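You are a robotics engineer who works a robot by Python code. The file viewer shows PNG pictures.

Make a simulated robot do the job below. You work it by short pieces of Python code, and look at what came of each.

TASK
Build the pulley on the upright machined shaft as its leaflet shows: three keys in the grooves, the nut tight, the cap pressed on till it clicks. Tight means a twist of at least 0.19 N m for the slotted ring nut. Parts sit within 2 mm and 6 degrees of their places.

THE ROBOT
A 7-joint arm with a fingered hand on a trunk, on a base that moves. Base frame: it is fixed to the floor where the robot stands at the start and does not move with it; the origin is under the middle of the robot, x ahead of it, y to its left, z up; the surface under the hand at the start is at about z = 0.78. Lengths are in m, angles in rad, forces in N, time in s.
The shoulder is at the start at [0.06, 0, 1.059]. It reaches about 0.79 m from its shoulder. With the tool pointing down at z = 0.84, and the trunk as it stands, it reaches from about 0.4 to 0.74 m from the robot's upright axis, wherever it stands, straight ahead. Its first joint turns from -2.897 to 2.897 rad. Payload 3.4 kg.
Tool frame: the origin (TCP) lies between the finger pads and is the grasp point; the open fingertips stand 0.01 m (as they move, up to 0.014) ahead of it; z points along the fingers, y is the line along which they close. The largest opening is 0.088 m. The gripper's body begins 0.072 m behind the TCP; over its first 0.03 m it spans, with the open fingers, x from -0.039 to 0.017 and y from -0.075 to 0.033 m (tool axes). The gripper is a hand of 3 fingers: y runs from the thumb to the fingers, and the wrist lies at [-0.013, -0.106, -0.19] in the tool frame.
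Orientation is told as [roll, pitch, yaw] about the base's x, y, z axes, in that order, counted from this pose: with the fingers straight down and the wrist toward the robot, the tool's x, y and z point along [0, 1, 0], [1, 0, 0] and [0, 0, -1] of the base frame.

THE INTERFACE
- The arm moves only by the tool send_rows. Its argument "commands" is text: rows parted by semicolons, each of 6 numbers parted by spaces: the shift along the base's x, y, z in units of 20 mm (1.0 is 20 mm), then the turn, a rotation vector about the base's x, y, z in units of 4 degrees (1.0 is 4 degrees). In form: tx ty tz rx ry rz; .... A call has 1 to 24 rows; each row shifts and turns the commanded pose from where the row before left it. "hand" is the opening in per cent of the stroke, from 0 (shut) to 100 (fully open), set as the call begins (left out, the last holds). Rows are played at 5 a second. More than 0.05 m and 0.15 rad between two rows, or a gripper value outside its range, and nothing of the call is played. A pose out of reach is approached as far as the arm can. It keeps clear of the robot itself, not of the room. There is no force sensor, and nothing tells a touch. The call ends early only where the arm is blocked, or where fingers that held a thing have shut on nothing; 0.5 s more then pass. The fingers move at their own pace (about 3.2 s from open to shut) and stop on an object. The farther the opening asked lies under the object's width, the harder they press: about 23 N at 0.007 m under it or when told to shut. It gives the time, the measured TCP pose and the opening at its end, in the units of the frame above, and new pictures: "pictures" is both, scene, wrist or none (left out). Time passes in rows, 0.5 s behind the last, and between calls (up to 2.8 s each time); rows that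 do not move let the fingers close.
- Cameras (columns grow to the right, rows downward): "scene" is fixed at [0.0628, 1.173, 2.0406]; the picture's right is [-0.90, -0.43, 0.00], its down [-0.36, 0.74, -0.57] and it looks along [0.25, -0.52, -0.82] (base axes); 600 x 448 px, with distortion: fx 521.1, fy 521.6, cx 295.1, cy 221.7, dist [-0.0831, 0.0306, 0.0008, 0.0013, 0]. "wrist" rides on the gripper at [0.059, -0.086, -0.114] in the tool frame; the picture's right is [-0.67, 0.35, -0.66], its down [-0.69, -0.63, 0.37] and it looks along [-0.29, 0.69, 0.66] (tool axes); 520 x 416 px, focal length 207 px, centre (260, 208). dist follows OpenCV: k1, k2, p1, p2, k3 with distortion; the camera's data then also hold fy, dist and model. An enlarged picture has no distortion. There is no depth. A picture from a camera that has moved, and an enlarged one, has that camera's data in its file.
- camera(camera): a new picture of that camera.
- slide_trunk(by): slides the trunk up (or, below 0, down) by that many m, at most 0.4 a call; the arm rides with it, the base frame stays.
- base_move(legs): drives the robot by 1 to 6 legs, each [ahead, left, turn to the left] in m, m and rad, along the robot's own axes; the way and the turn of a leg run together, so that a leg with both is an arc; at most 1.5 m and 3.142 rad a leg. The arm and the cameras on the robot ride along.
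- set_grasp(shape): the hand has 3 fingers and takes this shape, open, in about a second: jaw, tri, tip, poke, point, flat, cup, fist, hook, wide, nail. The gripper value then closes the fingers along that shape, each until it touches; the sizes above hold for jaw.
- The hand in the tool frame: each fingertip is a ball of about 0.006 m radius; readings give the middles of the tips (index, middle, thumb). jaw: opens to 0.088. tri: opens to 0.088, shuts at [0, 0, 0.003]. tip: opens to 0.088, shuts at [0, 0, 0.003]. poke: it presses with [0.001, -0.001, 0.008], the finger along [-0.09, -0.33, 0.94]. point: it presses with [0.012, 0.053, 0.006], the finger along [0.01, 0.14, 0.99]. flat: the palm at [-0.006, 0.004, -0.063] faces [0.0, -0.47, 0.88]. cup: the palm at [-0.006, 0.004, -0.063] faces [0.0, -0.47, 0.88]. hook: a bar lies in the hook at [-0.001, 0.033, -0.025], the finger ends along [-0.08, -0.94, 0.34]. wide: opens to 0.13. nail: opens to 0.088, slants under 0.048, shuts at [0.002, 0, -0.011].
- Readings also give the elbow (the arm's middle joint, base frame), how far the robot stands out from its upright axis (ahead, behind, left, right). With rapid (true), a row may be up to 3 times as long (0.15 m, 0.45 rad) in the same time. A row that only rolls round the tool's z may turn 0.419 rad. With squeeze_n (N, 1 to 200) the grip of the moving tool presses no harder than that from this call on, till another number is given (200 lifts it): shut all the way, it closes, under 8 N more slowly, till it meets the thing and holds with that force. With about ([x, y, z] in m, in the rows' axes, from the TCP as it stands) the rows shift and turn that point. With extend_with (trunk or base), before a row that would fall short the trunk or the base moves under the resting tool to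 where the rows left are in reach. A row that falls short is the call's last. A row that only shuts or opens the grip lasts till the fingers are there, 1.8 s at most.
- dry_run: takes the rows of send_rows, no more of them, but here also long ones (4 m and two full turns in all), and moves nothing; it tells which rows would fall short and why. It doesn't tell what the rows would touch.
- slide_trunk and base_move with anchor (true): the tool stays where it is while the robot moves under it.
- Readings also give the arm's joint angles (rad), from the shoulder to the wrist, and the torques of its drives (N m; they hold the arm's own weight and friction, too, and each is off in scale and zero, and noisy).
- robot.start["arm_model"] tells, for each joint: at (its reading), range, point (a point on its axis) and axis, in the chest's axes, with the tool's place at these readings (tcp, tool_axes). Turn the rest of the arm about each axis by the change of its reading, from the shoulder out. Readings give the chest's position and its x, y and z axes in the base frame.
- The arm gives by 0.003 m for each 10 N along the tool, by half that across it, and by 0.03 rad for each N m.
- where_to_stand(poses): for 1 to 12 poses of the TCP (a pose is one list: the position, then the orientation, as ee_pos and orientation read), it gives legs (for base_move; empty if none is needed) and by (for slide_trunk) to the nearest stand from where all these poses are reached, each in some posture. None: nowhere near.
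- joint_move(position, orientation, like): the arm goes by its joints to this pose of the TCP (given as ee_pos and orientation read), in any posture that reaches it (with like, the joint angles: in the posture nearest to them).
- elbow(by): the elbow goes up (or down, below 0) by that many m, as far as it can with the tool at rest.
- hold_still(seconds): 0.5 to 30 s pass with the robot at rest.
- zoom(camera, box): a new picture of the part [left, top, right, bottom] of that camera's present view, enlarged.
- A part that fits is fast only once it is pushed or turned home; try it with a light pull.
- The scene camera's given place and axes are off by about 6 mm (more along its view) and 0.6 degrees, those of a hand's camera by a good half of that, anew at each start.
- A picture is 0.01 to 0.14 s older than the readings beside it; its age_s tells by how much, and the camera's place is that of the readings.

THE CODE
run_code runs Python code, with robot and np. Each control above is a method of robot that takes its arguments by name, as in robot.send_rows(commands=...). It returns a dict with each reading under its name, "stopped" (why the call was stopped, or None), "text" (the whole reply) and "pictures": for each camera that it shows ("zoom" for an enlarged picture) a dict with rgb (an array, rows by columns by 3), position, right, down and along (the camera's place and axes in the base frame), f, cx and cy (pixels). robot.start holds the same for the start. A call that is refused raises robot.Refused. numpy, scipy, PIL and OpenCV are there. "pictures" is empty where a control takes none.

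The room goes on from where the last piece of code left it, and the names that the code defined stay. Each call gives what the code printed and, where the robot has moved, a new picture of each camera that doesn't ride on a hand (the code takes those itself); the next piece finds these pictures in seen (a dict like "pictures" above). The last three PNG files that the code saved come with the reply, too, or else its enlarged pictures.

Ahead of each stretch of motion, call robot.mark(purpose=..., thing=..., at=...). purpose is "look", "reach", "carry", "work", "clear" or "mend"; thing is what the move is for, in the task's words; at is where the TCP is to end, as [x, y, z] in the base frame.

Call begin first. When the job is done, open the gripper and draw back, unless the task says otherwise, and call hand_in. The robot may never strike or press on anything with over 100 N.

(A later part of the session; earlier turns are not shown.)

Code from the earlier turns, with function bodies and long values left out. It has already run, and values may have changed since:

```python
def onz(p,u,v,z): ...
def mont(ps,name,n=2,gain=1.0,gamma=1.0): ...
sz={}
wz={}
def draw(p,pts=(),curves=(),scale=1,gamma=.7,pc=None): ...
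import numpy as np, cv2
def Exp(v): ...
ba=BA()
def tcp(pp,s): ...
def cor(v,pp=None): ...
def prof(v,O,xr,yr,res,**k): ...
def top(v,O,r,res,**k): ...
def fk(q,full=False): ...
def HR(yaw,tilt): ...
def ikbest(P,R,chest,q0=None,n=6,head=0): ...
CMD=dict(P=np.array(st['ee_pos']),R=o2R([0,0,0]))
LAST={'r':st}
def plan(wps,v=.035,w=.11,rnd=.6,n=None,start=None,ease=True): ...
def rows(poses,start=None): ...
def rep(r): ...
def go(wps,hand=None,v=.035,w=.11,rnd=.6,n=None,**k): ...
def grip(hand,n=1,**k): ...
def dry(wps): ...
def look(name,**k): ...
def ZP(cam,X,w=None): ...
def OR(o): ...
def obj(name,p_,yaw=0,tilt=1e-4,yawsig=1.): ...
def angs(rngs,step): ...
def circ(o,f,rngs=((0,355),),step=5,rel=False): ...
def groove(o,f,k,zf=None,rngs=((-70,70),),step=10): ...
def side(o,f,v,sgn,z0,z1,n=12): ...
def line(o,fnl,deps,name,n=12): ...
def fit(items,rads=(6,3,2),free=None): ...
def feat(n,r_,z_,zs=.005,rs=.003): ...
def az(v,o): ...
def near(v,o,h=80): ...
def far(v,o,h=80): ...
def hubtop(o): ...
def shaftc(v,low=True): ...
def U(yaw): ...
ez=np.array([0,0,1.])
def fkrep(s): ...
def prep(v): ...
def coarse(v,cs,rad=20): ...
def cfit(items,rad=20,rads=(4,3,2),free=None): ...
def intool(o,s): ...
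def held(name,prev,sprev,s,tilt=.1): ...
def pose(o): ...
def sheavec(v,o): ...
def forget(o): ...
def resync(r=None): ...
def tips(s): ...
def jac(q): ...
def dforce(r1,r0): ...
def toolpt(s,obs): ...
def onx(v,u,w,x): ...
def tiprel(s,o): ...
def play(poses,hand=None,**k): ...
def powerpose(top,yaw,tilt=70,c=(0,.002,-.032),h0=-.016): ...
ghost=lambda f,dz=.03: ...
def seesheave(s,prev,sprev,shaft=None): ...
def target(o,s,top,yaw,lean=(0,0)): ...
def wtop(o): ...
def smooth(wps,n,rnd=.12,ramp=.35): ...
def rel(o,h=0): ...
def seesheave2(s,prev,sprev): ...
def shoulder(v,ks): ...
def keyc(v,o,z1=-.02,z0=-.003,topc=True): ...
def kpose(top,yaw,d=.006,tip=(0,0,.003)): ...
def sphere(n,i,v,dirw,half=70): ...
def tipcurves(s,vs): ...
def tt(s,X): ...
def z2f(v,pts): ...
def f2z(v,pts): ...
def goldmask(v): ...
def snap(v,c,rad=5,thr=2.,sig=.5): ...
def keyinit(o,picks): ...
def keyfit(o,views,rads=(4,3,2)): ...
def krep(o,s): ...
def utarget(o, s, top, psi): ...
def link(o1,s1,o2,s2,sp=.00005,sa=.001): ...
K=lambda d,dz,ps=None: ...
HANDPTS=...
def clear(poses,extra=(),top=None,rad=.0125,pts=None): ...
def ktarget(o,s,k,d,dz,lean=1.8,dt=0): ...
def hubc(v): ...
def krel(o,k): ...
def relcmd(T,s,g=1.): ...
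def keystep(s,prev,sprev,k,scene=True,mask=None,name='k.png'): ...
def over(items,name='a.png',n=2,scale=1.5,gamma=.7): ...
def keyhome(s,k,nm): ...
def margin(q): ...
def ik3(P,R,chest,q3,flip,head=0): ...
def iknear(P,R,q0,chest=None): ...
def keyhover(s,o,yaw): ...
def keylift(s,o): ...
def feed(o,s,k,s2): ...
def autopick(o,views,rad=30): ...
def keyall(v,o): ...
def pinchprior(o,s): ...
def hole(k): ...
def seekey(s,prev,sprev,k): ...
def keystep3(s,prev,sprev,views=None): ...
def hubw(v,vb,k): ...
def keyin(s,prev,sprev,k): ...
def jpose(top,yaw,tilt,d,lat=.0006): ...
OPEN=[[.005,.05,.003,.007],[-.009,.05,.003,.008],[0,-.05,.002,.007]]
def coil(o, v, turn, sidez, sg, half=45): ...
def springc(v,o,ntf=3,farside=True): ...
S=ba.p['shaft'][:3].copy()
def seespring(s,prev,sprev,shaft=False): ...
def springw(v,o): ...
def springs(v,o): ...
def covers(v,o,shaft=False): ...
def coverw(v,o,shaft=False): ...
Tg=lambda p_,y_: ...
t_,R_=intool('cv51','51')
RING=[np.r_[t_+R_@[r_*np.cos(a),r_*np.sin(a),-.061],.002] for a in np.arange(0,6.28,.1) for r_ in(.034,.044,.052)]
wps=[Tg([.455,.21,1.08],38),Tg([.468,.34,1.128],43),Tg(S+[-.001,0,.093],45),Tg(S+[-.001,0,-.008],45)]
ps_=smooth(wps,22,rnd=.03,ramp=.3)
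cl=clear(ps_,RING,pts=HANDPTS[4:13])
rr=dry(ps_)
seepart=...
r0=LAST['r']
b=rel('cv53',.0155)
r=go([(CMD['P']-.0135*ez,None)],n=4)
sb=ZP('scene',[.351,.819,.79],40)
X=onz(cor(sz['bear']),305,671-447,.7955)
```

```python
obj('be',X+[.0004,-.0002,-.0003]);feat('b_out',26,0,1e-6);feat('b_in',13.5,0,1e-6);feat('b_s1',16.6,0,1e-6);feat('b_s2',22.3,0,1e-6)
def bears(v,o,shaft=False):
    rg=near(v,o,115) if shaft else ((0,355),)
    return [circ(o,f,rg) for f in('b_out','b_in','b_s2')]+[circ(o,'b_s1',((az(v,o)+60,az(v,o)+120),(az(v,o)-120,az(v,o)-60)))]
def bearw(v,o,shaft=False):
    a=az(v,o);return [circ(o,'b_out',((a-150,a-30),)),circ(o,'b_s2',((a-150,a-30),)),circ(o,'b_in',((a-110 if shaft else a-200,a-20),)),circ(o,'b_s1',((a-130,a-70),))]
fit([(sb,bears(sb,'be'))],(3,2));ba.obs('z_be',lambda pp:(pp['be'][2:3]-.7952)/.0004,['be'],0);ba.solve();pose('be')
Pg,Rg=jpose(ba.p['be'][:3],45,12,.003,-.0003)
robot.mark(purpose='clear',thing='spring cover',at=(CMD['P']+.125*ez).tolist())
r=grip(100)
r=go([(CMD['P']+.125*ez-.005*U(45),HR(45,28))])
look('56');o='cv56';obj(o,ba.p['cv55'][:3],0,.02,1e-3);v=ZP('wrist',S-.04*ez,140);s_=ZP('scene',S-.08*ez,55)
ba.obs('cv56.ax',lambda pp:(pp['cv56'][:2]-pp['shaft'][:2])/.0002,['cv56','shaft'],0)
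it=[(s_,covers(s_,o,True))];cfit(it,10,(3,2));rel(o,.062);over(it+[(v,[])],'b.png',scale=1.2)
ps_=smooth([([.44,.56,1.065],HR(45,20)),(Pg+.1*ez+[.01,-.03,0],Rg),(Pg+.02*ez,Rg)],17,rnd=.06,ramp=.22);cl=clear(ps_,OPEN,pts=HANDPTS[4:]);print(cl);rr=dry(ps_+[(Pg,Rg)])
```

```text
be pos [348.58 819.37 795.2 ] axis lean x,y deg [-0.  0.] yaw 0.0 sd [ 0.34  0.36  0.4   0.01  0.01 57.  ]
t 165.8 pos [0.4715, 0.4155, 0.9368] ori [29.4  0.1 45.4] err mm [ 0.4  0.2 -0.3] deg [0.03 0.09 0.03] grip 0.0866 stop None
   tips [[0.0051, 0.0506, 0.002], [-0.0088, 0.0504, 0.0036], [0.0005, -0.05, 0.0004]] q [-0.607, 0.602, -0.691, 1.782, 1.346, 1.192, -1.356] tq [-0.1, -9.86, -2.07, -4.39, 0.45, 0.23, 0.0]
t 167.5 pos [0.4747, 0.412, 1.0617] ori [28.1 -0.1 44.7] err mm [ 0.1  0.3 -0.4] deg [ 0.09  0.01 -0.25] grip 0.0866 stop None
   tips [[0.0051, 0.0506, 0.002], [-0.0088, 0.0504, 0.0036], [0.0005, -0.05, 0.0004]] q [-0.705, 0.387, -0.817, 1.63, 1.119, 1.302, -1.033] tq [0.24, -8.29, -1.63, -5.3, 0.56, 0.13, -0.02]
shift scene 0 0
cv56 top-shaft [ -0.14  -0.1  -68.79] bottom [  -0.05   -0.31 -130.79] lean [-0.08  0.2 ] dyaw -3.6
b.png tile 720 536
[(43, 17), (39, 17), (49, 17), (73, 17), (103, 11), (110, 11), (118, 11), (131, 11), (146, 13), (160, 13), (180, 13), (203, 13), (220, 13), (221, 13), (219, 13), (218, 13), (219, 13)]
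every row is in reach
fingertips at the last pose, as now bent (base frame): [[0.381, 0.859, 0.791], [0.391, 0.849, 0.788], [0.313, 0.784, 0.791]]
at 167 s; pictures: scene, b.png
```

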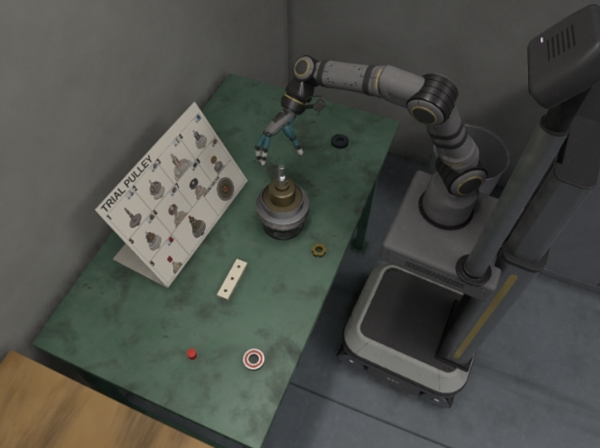

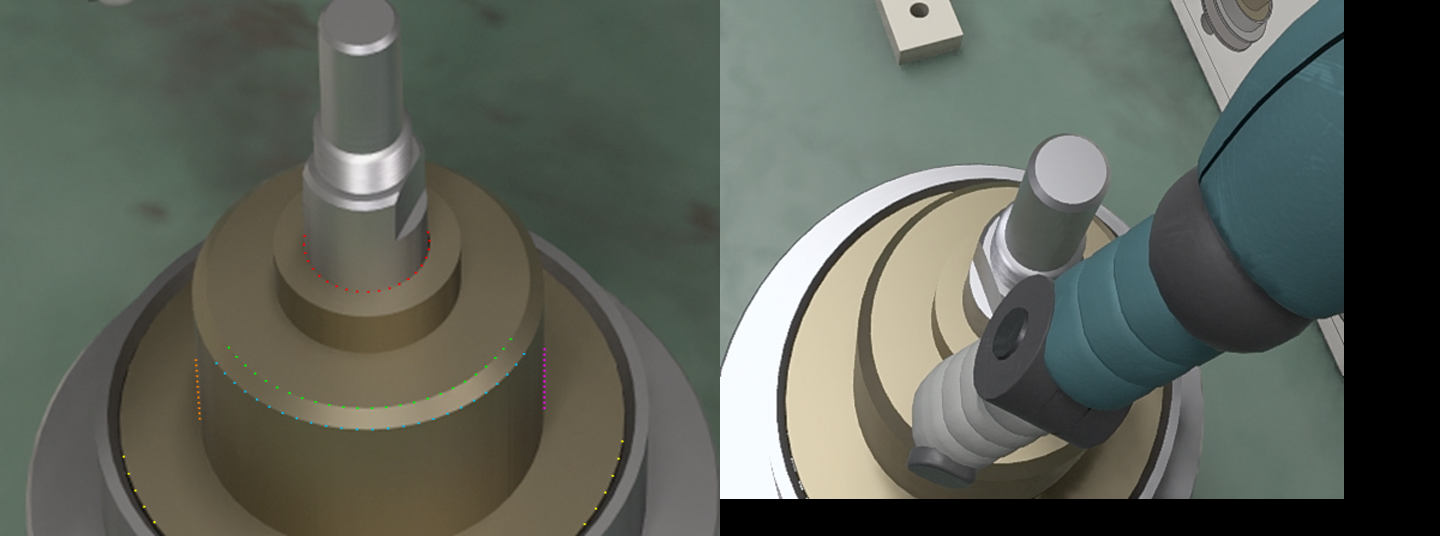

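```python
robot.mark(purpose='reach',thing='bearing',at=Pg.tolist())
r=play(ps_,hand=76);look('57');v=ZP('wrist',ba.p['be'][:3],130);s_=ZP('scene',ba.p['be'][:3],55)
it=[(v,bearw(v,'be'))];cfit(it,14,(3,2));over(it+[(s_,bears(s_,'be'))],scale=1.3)
d=jpose(ba.p['be'][:3],45,12,.003,-.0003)[0]-tcp(ba.p,'57')[0];print(d*1000)
```

```text
t 171.3 pos [0.3486, 0.8206, 0.8124] ori [12.1  0.1 45. ] err mm [-0.1  0.7  0.2] deg [0.02 0.1  0.03] grip 0.0671 stop None
   tips [[0.0045, 0.0398, 0.0039], [-0.0093, 0.0403, 0.0025], [0.0002, -0.04, 0.0022]] q [-1.377, 1.204, -0.593, 1.047, 1.051, 0.433, -0.243] tq [-0.28, -14.11, -3.06, -4.65, 0.06, -0.33, 0.0]
shift wrist -7 5
a.png tile 780 581
[ -1.0362  -1.1388 -21.2985]
at 171 s; pictures: scene, a.png
```

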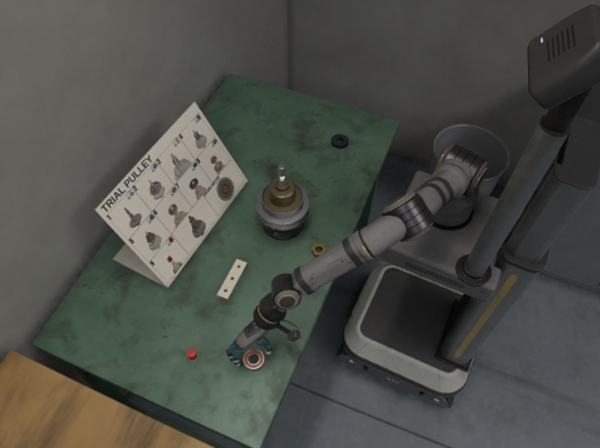

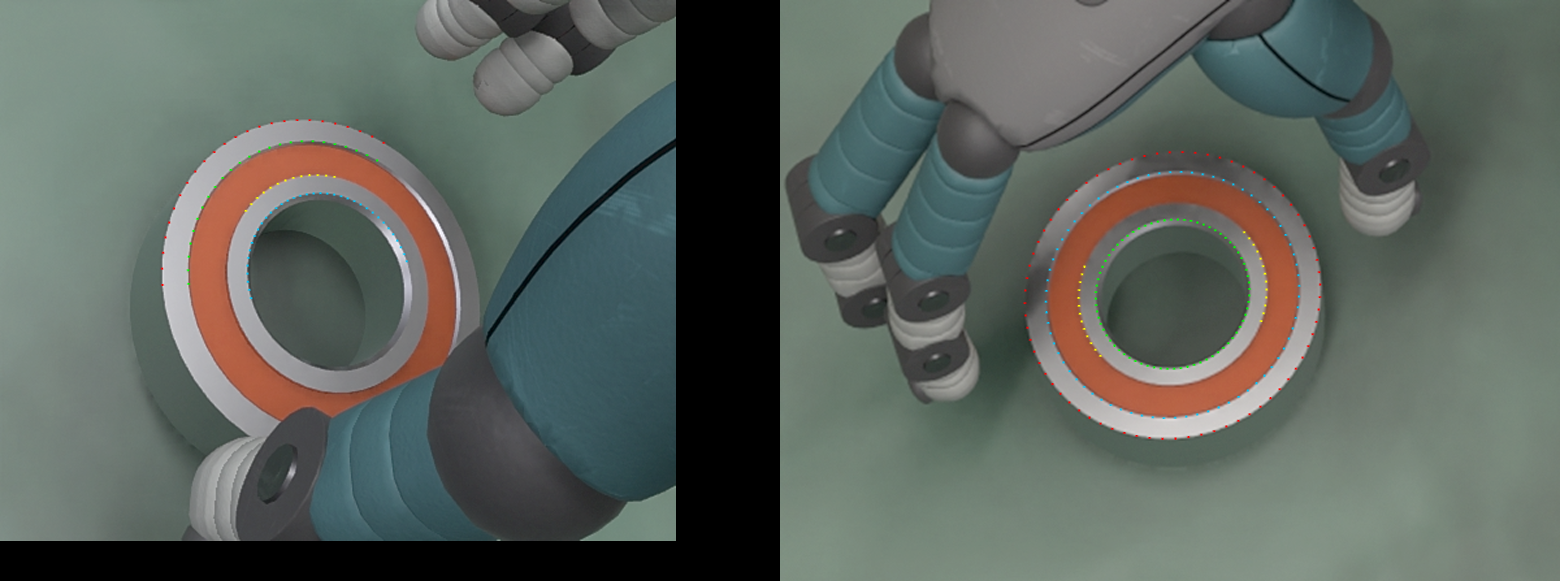

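```python
r57=LAST['r']
r=go([(CMD['P']+d*[.8,.8,1]+.0004*ez,None)],n=3);r0=r;print(dforce(r,r57))
r=grip(0,n=3,squeeze_n=200)
robot.mark(purpose='carry',thing='bearing',at=jpose(S-.054*ez,45,12,.003)[0].tolist())
r=go([(CMD['P']+.025*ez,None)],n=3);print(dforce(r,r0))
look('58');o='be58';obj(o,ba.p['be'][:3]+.025*ez,0,.1,1e-3);v=ZP('wrist',ba.p[o][:3],130);s_=ZP('scene',ba.p[o][:3],55)
it=[(v,bearw(v,o)),(s_,bears(s_,o))];cfit(it,20,(5,3,2));pose(o);print(intool(o,'58'));over(it,scale=1.3);tiprel('58',o)
```

```text
t 172.3 pos [0.3486, 0.8194, 0.7919] ori [12.   0.1 45.2] err mm [0.7 0.4 0.6] deg [-0.06  0.1   0.21] grip 0.0671 stop None
   tips [[0.0045, 0.0398, 0.0039], [-0.0084, 0.0386, 0.0032], [0.0002, -0.04, 0.0022]] q [-1.358, 1.241, -0.557, 1.033, 1.061, 0.396, -0.269] tq [0.53, -13.84, -2.43, -4.5, 0.15, -0.42, -0.05]
[-0.9 -0.9  1.5]
t 174.3 pos [0.3487, 0.8194, 0.7919] ori [12.   0.1 45.2] err mm [0.8 0.4 0.6] deg [-0.06  0.1   0.21] grip 0.0399 stop None
   tips [[0.0047, 0.0267, 0.0041], [-0.0106, 0.027, 0.003], [-0.0004, -0.0297, 0.0026]] q [-1.358, 1.241, -0.557, 1.031, 1.063, 0.396, -0.269] tq [0.03, -13.87, -2.86, -4.46, 0.09, -0.22, 0.0]
t 175.5 pos [0.3477, 0.8193, 0.8172] ori [12.1  0.1 45.1] err mm [-0.2  0.3  0.9] deg [-0.02  0.14  0.09] grip 0.0393 stop None
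   tips [[0.0051, 0.0265, 0.003], [-0.0091, 0.0273, 0.0031], [-0.0004, -0.0297, 0.0026]] q [-1.377, 1.183, -0.579, 1.068, 1.035, 0.426, -0.246] tq [0.04, -15.39, -3.18, -4.98, 0.2, -0.47, 0.01]
[ 0.8  1.3 -3.2]
shift wrist -8 0
shift scene 2 2
be58 pos [347.72 819.4  819.54] axis lean x,y deg [ 0.23 -0.37] yaw 0.0 sd [0.36 0.35 0.85 0.38 0.39 0.06]
(array([ 0.0009, -0.0002, -0.002 ]), array([[-0.6925,  0.6921,  0.2036],
       [ 0.7067,  0.7075, -0.0019],
       [-0.1454,  0.1425, -0.9791]]))
a.png tile 780 581
58 [(27.1, 56, -4.1), (28.8, 27, -7.1), (29.6, -134, -4.8)]
at 175 s; pictures: scene, a.png
```

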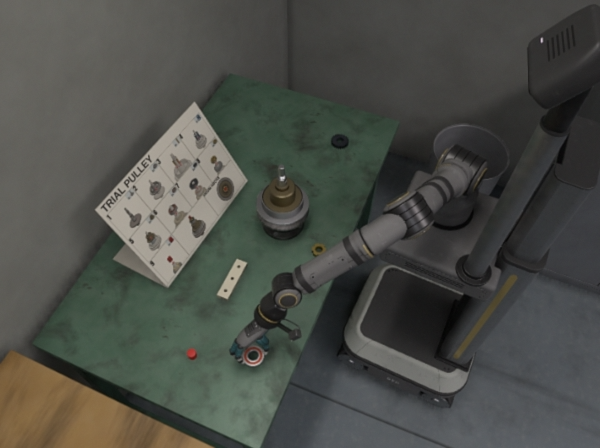

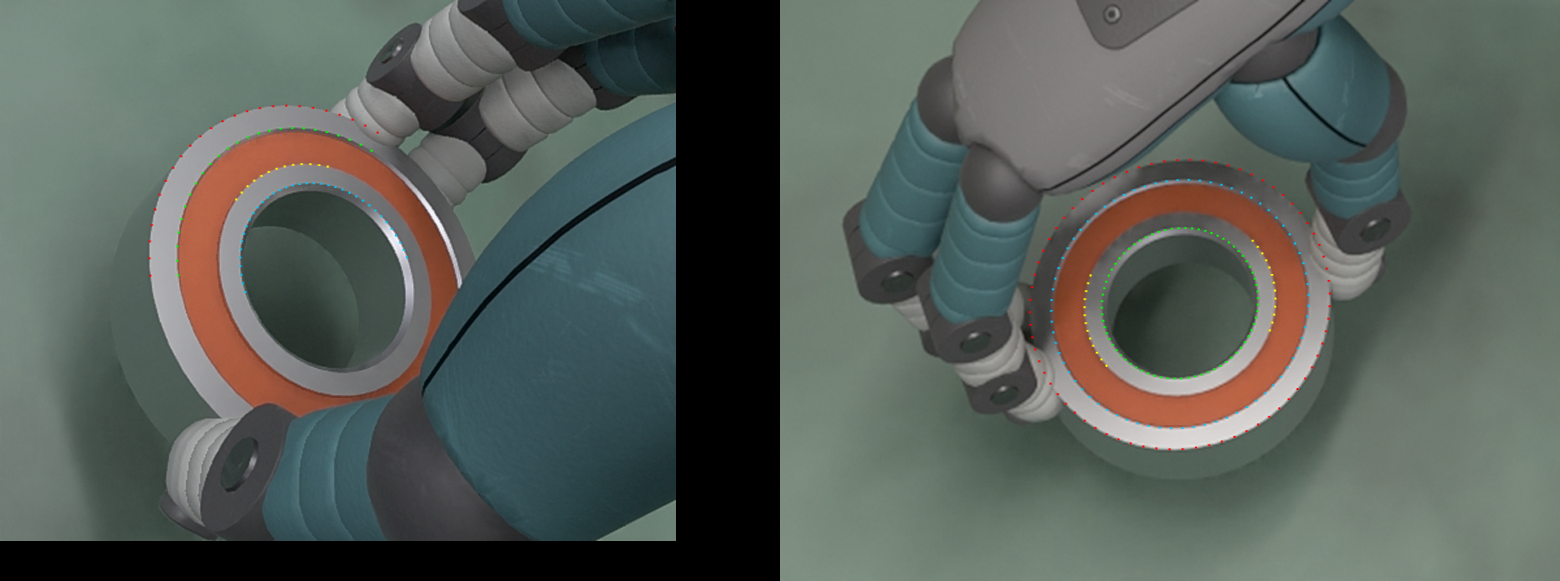

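```python
Tg=lambda p_,y_:utarget('be58','58',p_,y_)
t_,R_=intool('be58','58');RING=[np.r_[t_+R_@[r_*np.cos(a),r_*np.sin(a),-.015],.0] for a in np.arange(0,6.28,.15) for r_ in(.0126,.026)]
wps=[Tg([.37,.76,.98],45),Tg([.455,.49,1.085],45),Tg(S+[-.001,0,.05],45),Tg(S+[-.001,0,-.008],45)]
ps_=smooth(wps,21,rnd=.025,ramp=.33);cl=clear(ps_,RING,pts=HANDPTS[4:]);print(cl);rr=dry(ps_)
if 'every row' in rr['text'] and min(c[0] for c in cl)>=3:
    r=play(ps_)
    v,s_=seepart('59','be58','58',bearw,bears,.015,140,0)
```

```text
[(220, 13), (220, 13), (222, 13), (226, 13), (235, 13), (237, 13), (234, 13), (215, 13), (195, 13), (170, 11), (147, 11), (130, 11), (113, 82), (82, 82), (55, 82), (38, 82), (32, 73), (15, 91), (4, 97), (4, 97), (4, 97)]
every row is in reach
fingertips at the last pose, as now bent (base frame): [[0.488, 0.437, 1.018], [0.498, 0.428, 1.015], [0.452, 0.394, 1.017]]
t 180.3 pos [0.4715, 0.4143, 1.0196] ori [11.6  0.2 45.1] err mm [-1.2 -0.5 -0.3] deg [-0.13 -0.04  0.15] grip 0.0386 stop None
   tips [[0.0051, 0.0265, 0.003], [-0.0091, 0.0273, 0.0031], [-0.0008, -0.0291, 0.0031]] q [-0.941, 0.288, -0.899, 1.829, 0.997, 0.944, -1.154] tq [0.32, -7.14, -1.42, -5.52, 0.6, -0.02, -0.02]
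shift wrist -1 1
shift wrist 2 1
shift scene 0 -2
be59 top-shaft [-1.78 -0.71 -8.19] bottom [ -1.82  -0.5  -23.19] lean [ 0.17 -0.79] dyaw -3.69
tcp-cmd [-1.2402 -0.4628  0.0794] in tool [ 0.3958 -0.1558 -1.9029]
a.png tile 840 626
at 180 s; pictures: scene, a.png
```

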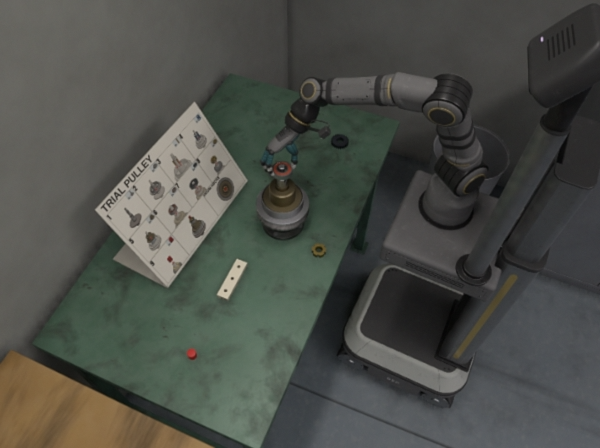

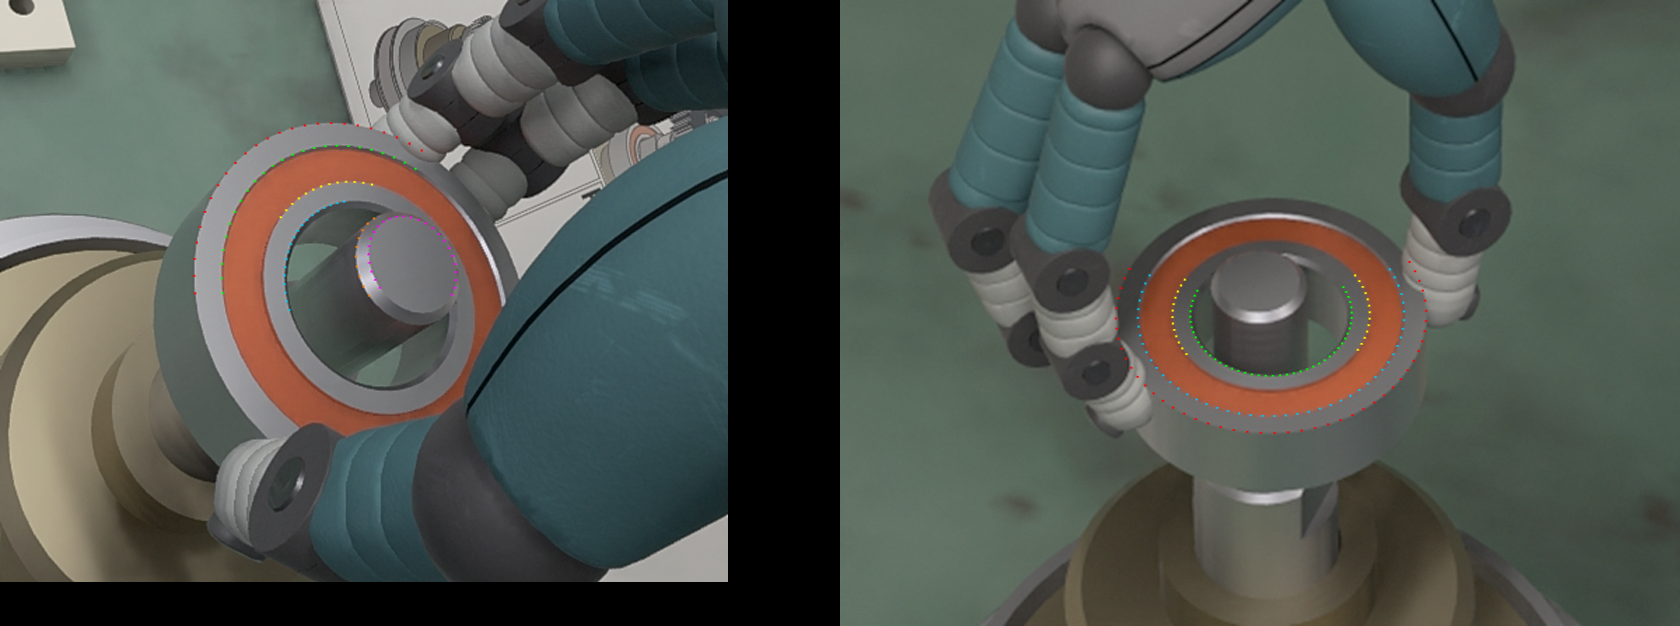

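```python
r0=LAST['r']
r=go([relcmd(utarget('be59','59',S+[0,0,-.024],45),'59',.7)],n=3)
v,s_=seepart('60','be59','59',bearw,bears,.015,150,0)
b=rel('be60',.015)
if np.hypot(*b[:2])<.001:
    T1=relcmd(utarget('be60','60',S+[0,0,-.028],45),'60',.8);T2=relcmd(utarget('be60','60',S+[0,0,-.037],45),'60',.8)
    r=play([T1]+plan([T2],n=2,start=dict(P=T1[0],R=T1[1])));F=dforce(r,r0);print(F)
    if F[2]<3:
        r=go([(CMD['P']-.011*ez,None)],n=2);print(dforce(r,r0))
    v,s_=seepart('61','be60','60',bearw,bears,.015,210,.005)
```

```text
t 181.3 pos [0.473, 0.4135, 1.0049] ori [11.1  0.3 45.1] err mm [-1.2 -1.9  0.8] deg [ 0.16 -0.15  0.12] grip 0.0386 stop None
   tips [[0.0044, 0.0274, 0.0041], [-0.0096, 0.0259, 0.0027], [0.0011, -0.0299, 0.003]] q [-0.953, 0.332, -0.918, 1.843, 1.052, 0.934, -1.206] tq [0.17, -7.45, -1.74, -5.43, 0.53, 0.0, -0.02]
shift wrist -1 8
shift wrist -3 -1
shift scene 0 2
be60 top-shaft [  0.06   0.43 -23.24] bottom [ -0.07   0.45 -38.24] lean [ 0.47 -0.06] dyaw -3.55
tcp-cmd [-0.4473 -0.3961  0.7989] in tool [ 0.9734 -0.2203 -1.8092]
a.png tile 840 626
be60 top-shaft [  0.06   0.43 -23.24] bottom [ -0.07   0.45 -38.24] lean [ 0.47 -0.06] dyaw -3.55
t 182.2 pos [0.4735, 0.4141, 0.9904] ori [10.5  0.5 45. ] err mm [-0.7 -0.9 -0.1] deg [-0.35  0.13  0.09] grip 0.0385 stop None
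   tips [[0.0044, 0.0274, 0.0041], [-0.0096, 0.0259, 0.0027], [0.0011, -0.0299, 0.003]] q [-0.939, 0.349, -0.899, 1.868, 1.082, 0.906, -1.246] tq [0.65, -7.28, -1.71, -5.64, 0.47, 0.01, -0.06]
[ 0.5  1.  -0.8]
t 183.2 pos [0.4741, 0.4141, 0.98] ori [10.6  0.5 45.3] err mm [-0.1 -0.9  0.5] deg [-0.31  0.17  0.38] grip 0.0385 stop None
   tips [[0.0044, 0.0274, 0.0041], [-0.0096, 0.0259, 0.0027], [0.0, -0.0301, 0.0022]] q [-0.92, 0.37, -0.88, 1.88, 1.117, 0.894, -1.281] tq [0.22, -7.87, -1.85, -5.3, 0.49, -0.1, -0.03]
[ 0.3  0.7 -0.3]
shift wrist 1 1
shift wrist 0 0
shift scene 0 -1
be61 top-shaft [  0.23  -0.13 -47.74] bottom [  0.1   -0.26 -62.74] lean [0.48 0.51] dyaw -3.62
tcp-cmd [-0.1868 -0.5025  0.514 ] in tool [ 0.993  -0.3292 -2.2025]
a.png tile 840 626
at 183 s; pictures: scene, a.png
```

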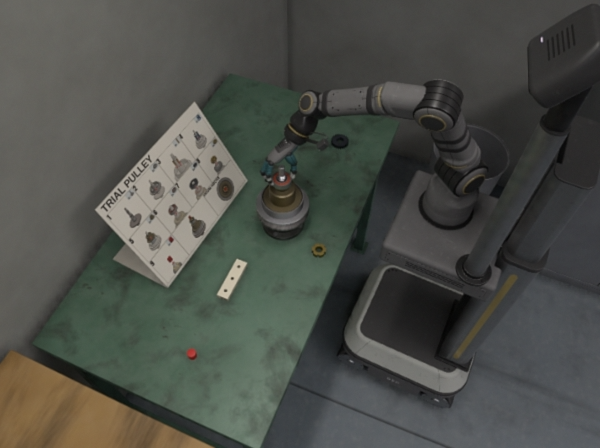

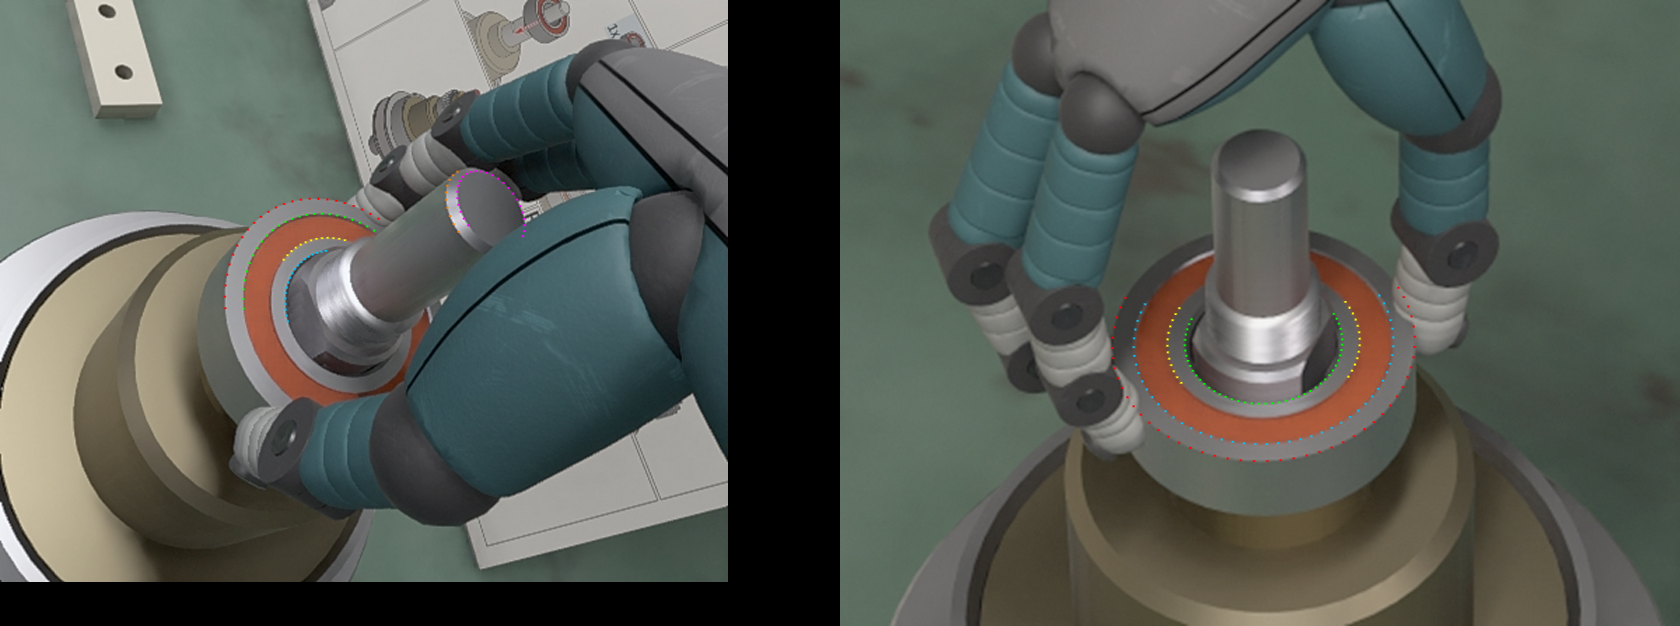

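```python
r=go([(CMD['P']-.0085*ez,None)],n=3);print(dforce(r,r0))
v,s_=seepart('62','be61','61',bearw,bears,.015,220,.005)
if ba.p['be62'][2]-ba.p['shaft'][2]<-.0528:
    robot.mark(purpose='clear',thing='bearing',at=(CMD['P']+.085*ez).tolist())
    r=grip(80)
    r=go([(CMD['P']+.085*ez-.004*U(45),None)])
    look('63');v=ZP('wrist',S-.035*ez,86);s_=ZP('scene',S-.04*ez,33);sg=ZP('scene',ba.p['gear_top'],33)
    G=onz(cor(sz['cover']),388,548-447,.7922);print(G,ba.p['gear_top'])
    mont([draw(v,scale=1.4),draw(s_,scale=1.4),top(sg,G,.035,.00011,gamma=.5),top(wz['gear'],G,.035,.00011,gamma=.5)],'b.png')
```

```text
t 184.2 pos [0.4736, 0.4159, 0.9734] ori [10.6  0.4 45.3] err mm [-0.6  0.9  2.4] deg [-0.23  0.09  0.38] grip 0.0384 stop None
   tips [[0.0055, 0.0263, 0.0027], [-0.0096, 0.0259, 0.0027], [0.0007, -0.0303, 0.0027]] q [-0.904, 0.384, -0.864, 1.888, 1.141, 0.887, -1.309] tq [1.77, -5.27, -2.64, -3.65, -0.19, -0.8, -0.18]
[-1.5  3.2  5.5]
shift wrist -3 -5
shift wrist 0 0
shift scene 1 -2
be62 top-shaft [  0.17  -0.21 -54.16] bottom [  0.15  -0.12 -69.16] lean [ 0.09 -0.34] dyaw -3.52
tcp-cmd [-0.1695 -0.2358  2.3086] in tool [ 0.8906 -0.6274 -2.5136]
a.png tile 840 626
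t 185.5 pos [0.4746, 0.415, 0.971] ori [10.6  0.5 45.3] err mm [ 0.4 -0.  -0. ] deg [-0.31  0.17  0.38] grip 0.0718 stop None
   tips [[0.0048, 0.0406, 0.0039], [-0.0091, 0.041, 0.0027], [0.0002, -0.0428, 0.0028]] q [-0.904, 0.387, -0.864, 1.888, 1.143, 0.885, -1.311] tq [-0.01, -7.75, -1.81, -4.93, 0.38, 0.0, 0.0]
t 186.7 pos [0.4771, 0.411, 1.0563] ori [10.5  0.5 45.3] err mm [ 0.1 -1.2  0.3] deg [-0.35  0.13  0.38] grip 0.0719 stop None
   tips [[0.0048, 0.0406, 0.0039], [-0.0091, 0.041, 0.0027], [0.0002, -0.0428, 0.0028]] q [-0.993, 0.269, -0.97, 1.735, 0.911, 1.016, -1.051] tq [0.4, -6.05, -1.17, -5.51, 0.43, -0.03, 0.02]
[0.4518 0.048  0.7922] [0.4512 0.0499 0.7943]
b.png tile 840 637
at 187 s; pictures: scene, a.png, b.png
```

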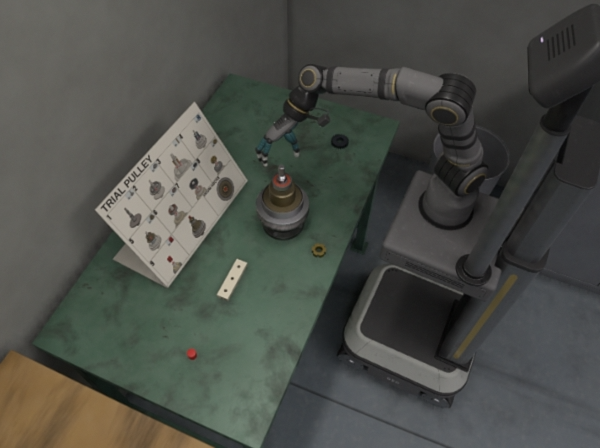

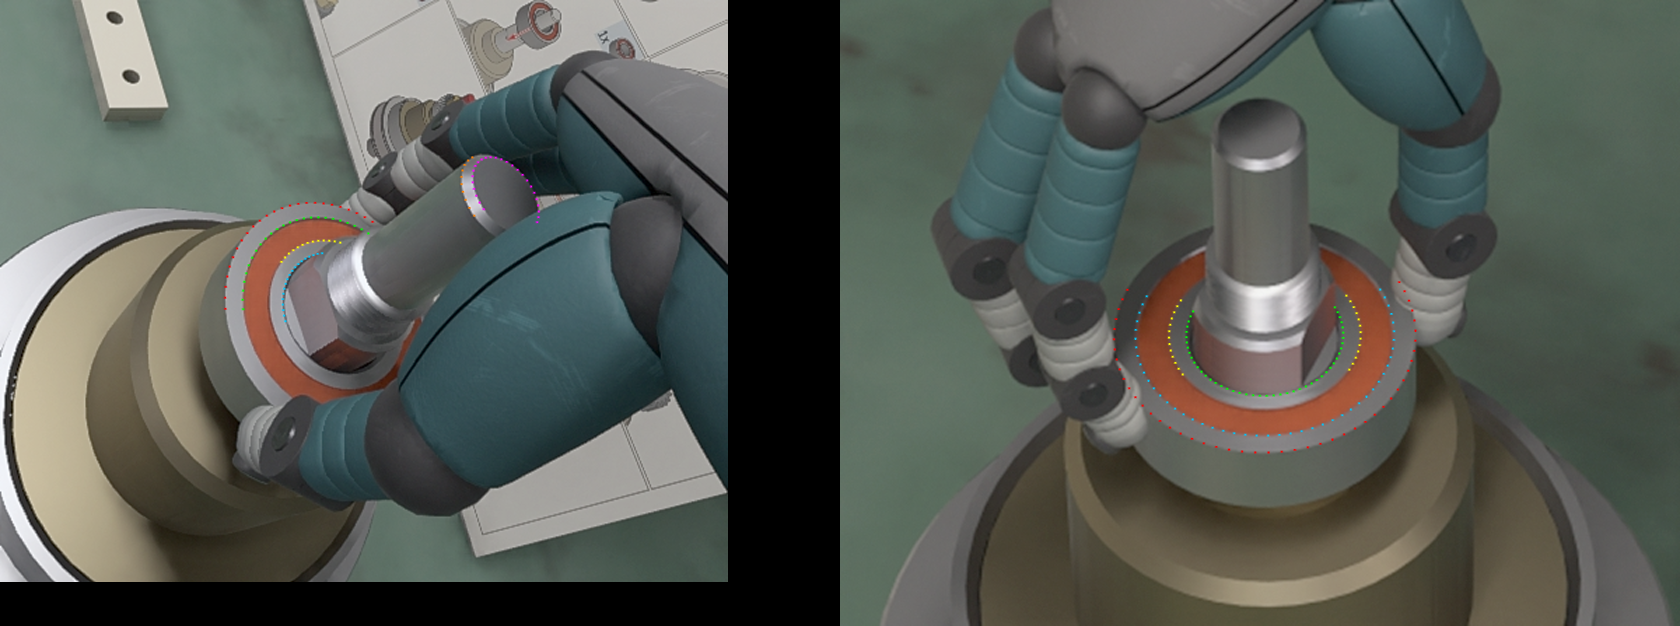

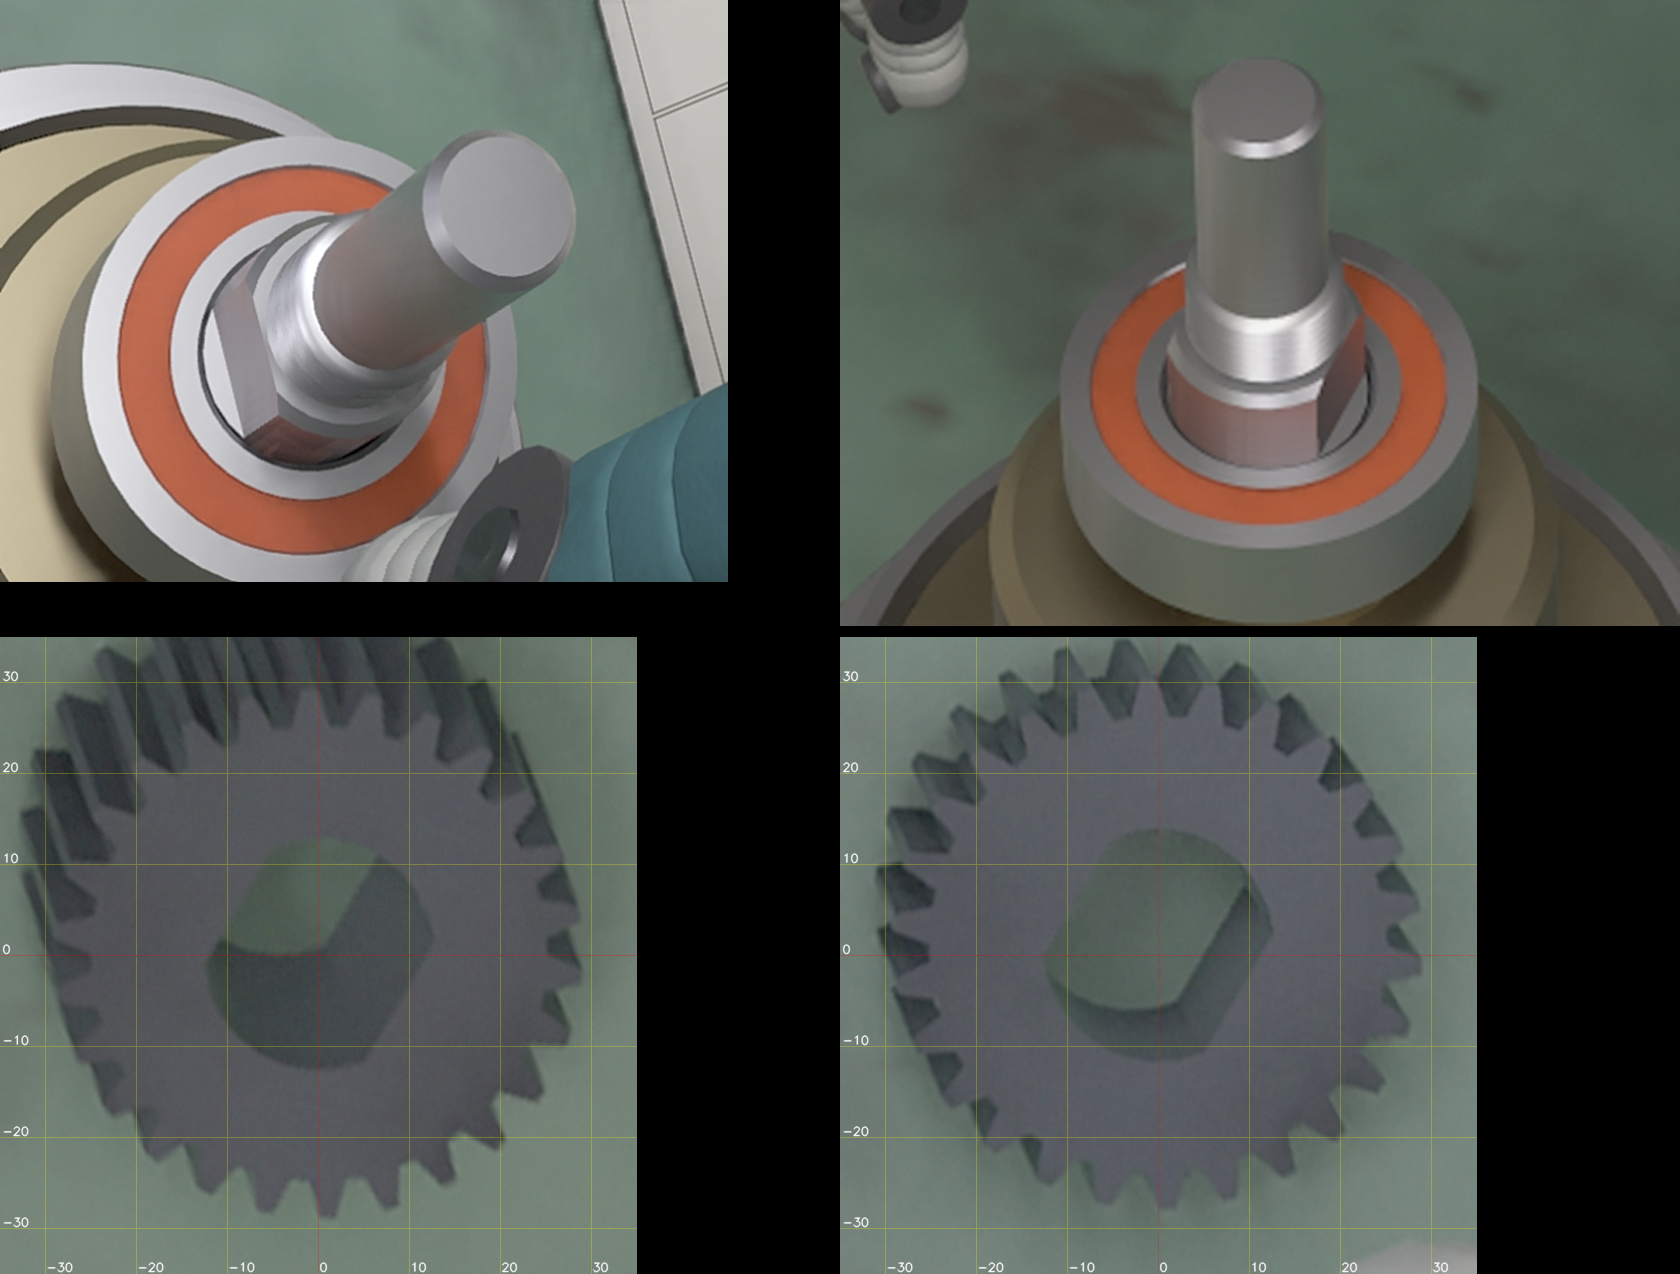

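```python
ba.add('s_fl',[.0099,0,-.042,-.054],[.001,.1,.002,.002])
def flat(zi,sg=-1,hl=.0055):
    def f(pp):
        d,a=pp['s_fl'][:2];M=Exp([0,0,a]);return M@[sg*d,-hl,pp['s_fl'][zi]],M@[sg*d,hl,pp['s_fl'][zi]]
    return line('shaft',f,['s_fl'],f'flat{zi}{sg}')
def fedge(sy):
    def f(pp):
        d,a=pp['s_fl'][:2];M=Exp([0,0,a]);y=sy*np.sqrt(pp['s_12'][0]**2-d*d);return M@[-d,y,-.045],M@[-d,y,-.052]
    return line('shaft',f,['s_fl','s_12'],f'fedge{sy}',8)
ih=[(v,shaftc(v,False)+bearw(v,'be62',True))];cfit(ih,14,(3,2))
it=[(v,[flat(2,-1,.004),flat(3),fedge(-1)]),(s_,[flat(3),fedge(1)]),(wz['shaft'],[flat(3),fedge(-1)])];fit(it,(4,3,2));ba.show('s_fl');print('flat normal',np.degrees(ba.p['shaft'][5]+ba.p['s_fl'][1]))
obj('ge',[.4512,.0499,.7942],-30);ba.obs('z_ge',lambda pp:(pp['ge'][2:3]-.7942)/.0005,['ge'],0)
ba.add('g_t',[.029,.025,.0008,.0022,np.radians(-2.5)],[.001,.001,.0005,.0005,.1]);ba.add('g_f',[.0102],.001);feat('g_b',12.7,0,1e-6)
def teeth(o,rg):
    ks=[k for k in range(26) if any((np.degrees(ba.p[o][5]+ba.p['g_t'][4])+k*360/26-a)%360<=b-a for a,b in rg)];t=np.array([.3,.7])
    def fn(pp,dt=0):
        rt,rr_,wt,wr,ph=pp['g_t'];u=(t+dt)[:,None];A=np.array([[rr_,-wr,0],[rt,-wt,0],[rt,wt,0],[rr_,wr,0]])
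        P_=np.r_[A[0]+u*(A[1]-A[0]),[A[1]+(.5+dt)*(A[2]-A[1])],A[2]+u*(A[3]-A[2])];a=(ph+np.array(ks)*2*np.pi/26)[:,None]
        X=np.stack([np.cos(a)*P_[:,0]-np.sin(a)*P_[:,1],np.sin(a)*P_[:,0]+np.cos(a)*P_[:,1],0*a*P_[:,0]],-1).reshape(-1,3)
        return pp[o][:3]+X@OR(pp[o]).T
    return dict(fn=fn,deps=[o,'g_t'],name=o+'.teeth')
def gflat(o,sg,z=0): return line(o,lambda pp:([sg*pp['g_f'][0],-.006,z],[sg*pp['g_f'][0],.006,z]),['g_f'],f'gflat{sg}{z}')
def ghole(o): return [circ(o,'g_b',((45,135),(225,315)),10,rel=True),gflat(o,1),gflat(o,-1)]
def gears(v,o,shaft=False): a=az(v,o);return [teeth(o,((a-150,a+150),))]+ghole(o)
def gearw(v,o,shaft=False): a=az(v,o);return [teeth(o,((a-150,a-20),))]+ghole(o)
ig=[(sg,[teeth('ge',((0,359),))]+ghole('ge')),(wz['gear'],[teeth('ge',((0,359),))]+ghole('ge'))];fit(ig,(3,2,2));pose('ge');ba.show('g_t','g_f','g_b')
over(it[:2]+ig,scale=1.4,gamma=.55)
```

```text
shift wrist 2 3
s_fl [  9.99   1.77 -41.94 -54.92] +- [0.03 4.1  0.15 0.14]
flat normal 3.7162111929911785
ge pos [451.26  49.94 794.14] axis lean x,y deg [-0.  0.] yaw -30.05 sd [0.24 0.32 0.35 0.01 0.01 0.7 ]
g_t [ 29.01  24.93   0.87   2.15 -43.77] +- [ 0.15  0.86  0.19  0.3  12.54]
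g_f [10.24] +- [0.05]
g_b [12.67 -0.  ] +- [0.07 0.  ]
a.png tile 840 626
at 187 s; pictures: a.png
```

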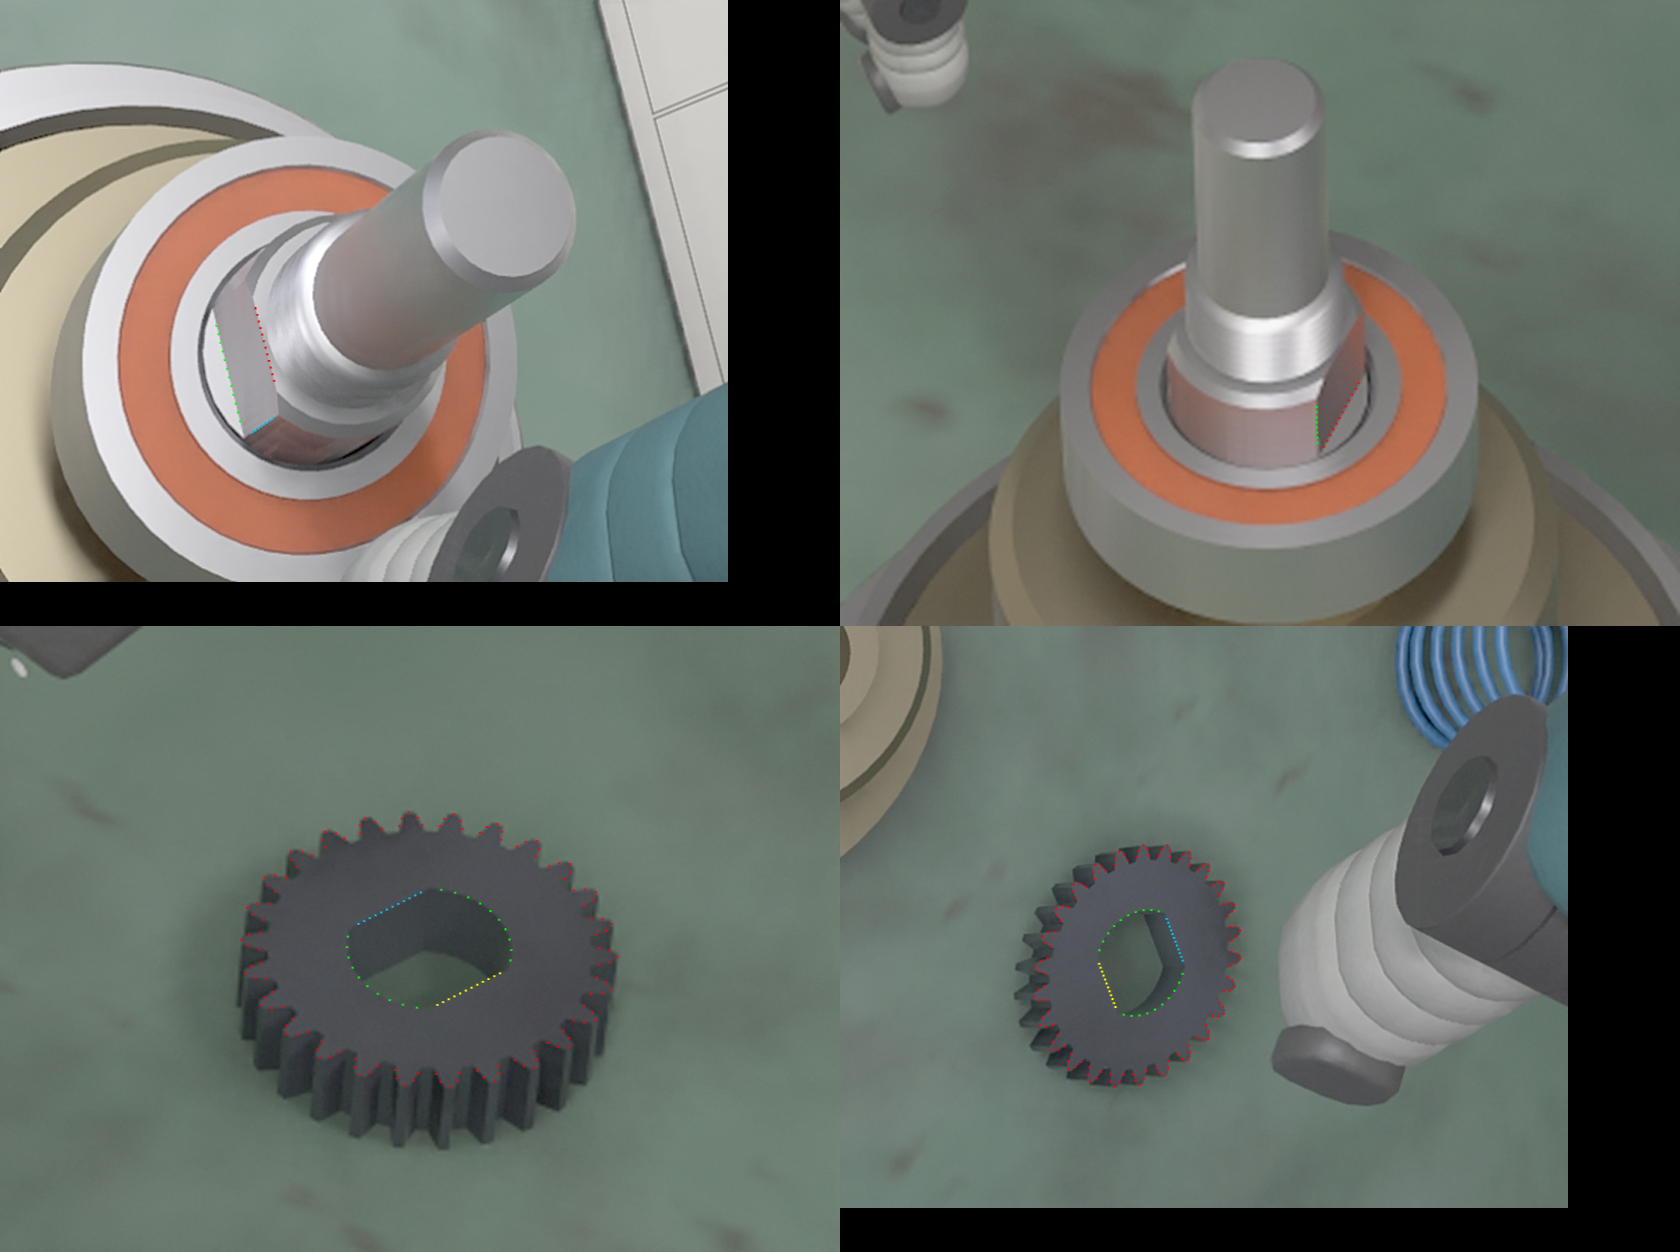

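```python
GP=lambda:jpose(ba.p['ge'][:3],11,4,.0035,-.0009);Pg,Rg=GP()
ps_=smooth([([.475,.27,1.055],HR(33,9)),(Pg+.1*ez+[0,.02,0],Rg),(Pg+.018*ez,Rg)],16,rnd=.06,ramp=.22);cl=clear(ps_,OPEN,pts=HANDPTS[4:]);print(cl);rr=dry(ps_+[(Pg,Rg)])
if 'every row' in rr['text']:
    robot.mark(purpose='reach',thing='gear',at=Pg.tolist())
    r=play(ps_,hand=83);look('64');v=ZP('wrist',ba.p['ge'][:3],130);vh=ZP('wrist',ba.p['ge'][:3],80);s_=ZP('scene',ba.p['ge'][:3],50)
    it=[(v,gearw(v,'ge'))];cfit(it,10,(3,2));it.append((vh,ghole('ge')+[gflat('ge',1,-.014)]));fit(it,(3,2));over(it+[(s_,gears(s_,'ge'))],n=3,gamma=.55);pose('ge');ba.show('g_t')
    d=GP()[0]-tcp(ba.p,'64')[0];print(d*1000)
```

```text
[(37, 15), (30, 15), (39, 15), (66, 15), (97, 15), (127, 15), (138, 15), (145, 15), (160, 15), (182, 15), (208, 15), (235, 15), (249, 14), (249, 14), (250, 14), (251, 14)]
every row is in reach
fingertips at the last pose, as now bent (base frame): [[0.491, 0.063, 0.787], [0.494, 0.05, 0.787], [0.41, 0.042, 0.788]]
t 190.3 pos [0.4518, 0.05, 0.8081] ori [ 4.  -0.1 11.1] err mm [ 0.2 -0.9 -0.5] deg [-0.02 -0.12  0.06] grip 0.0734 stop None
   tips [[0.0046, 0.0421, 0.0035], [-0.0086, 0.0415, 0.003], [0.0004, -0.0435, 0.0028]] q [0.012, 0.874, -0.789, 1.922, 1.73, 0.981, -2.058] tq [0.3, -9.7, -3.04, -2.93, 0.39, 0.15, -0.04]
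shift wrist 0 -2
a.png tile 663 494
ge pos [451.29  49.96 794.14] axis lean x,y deg [-0.  0.] yaw -30.23 sd [0.24 0.28 0.33 0.01 0.01 0.26]
g_t [ 29.02  24.92   0.87   2.13 -39.14] +- [0.1  0.86 0.12 0.27 4.55]
[  0.2028   1.1613 -17.3995]
at 190 s; pictures: scene, a.png
```

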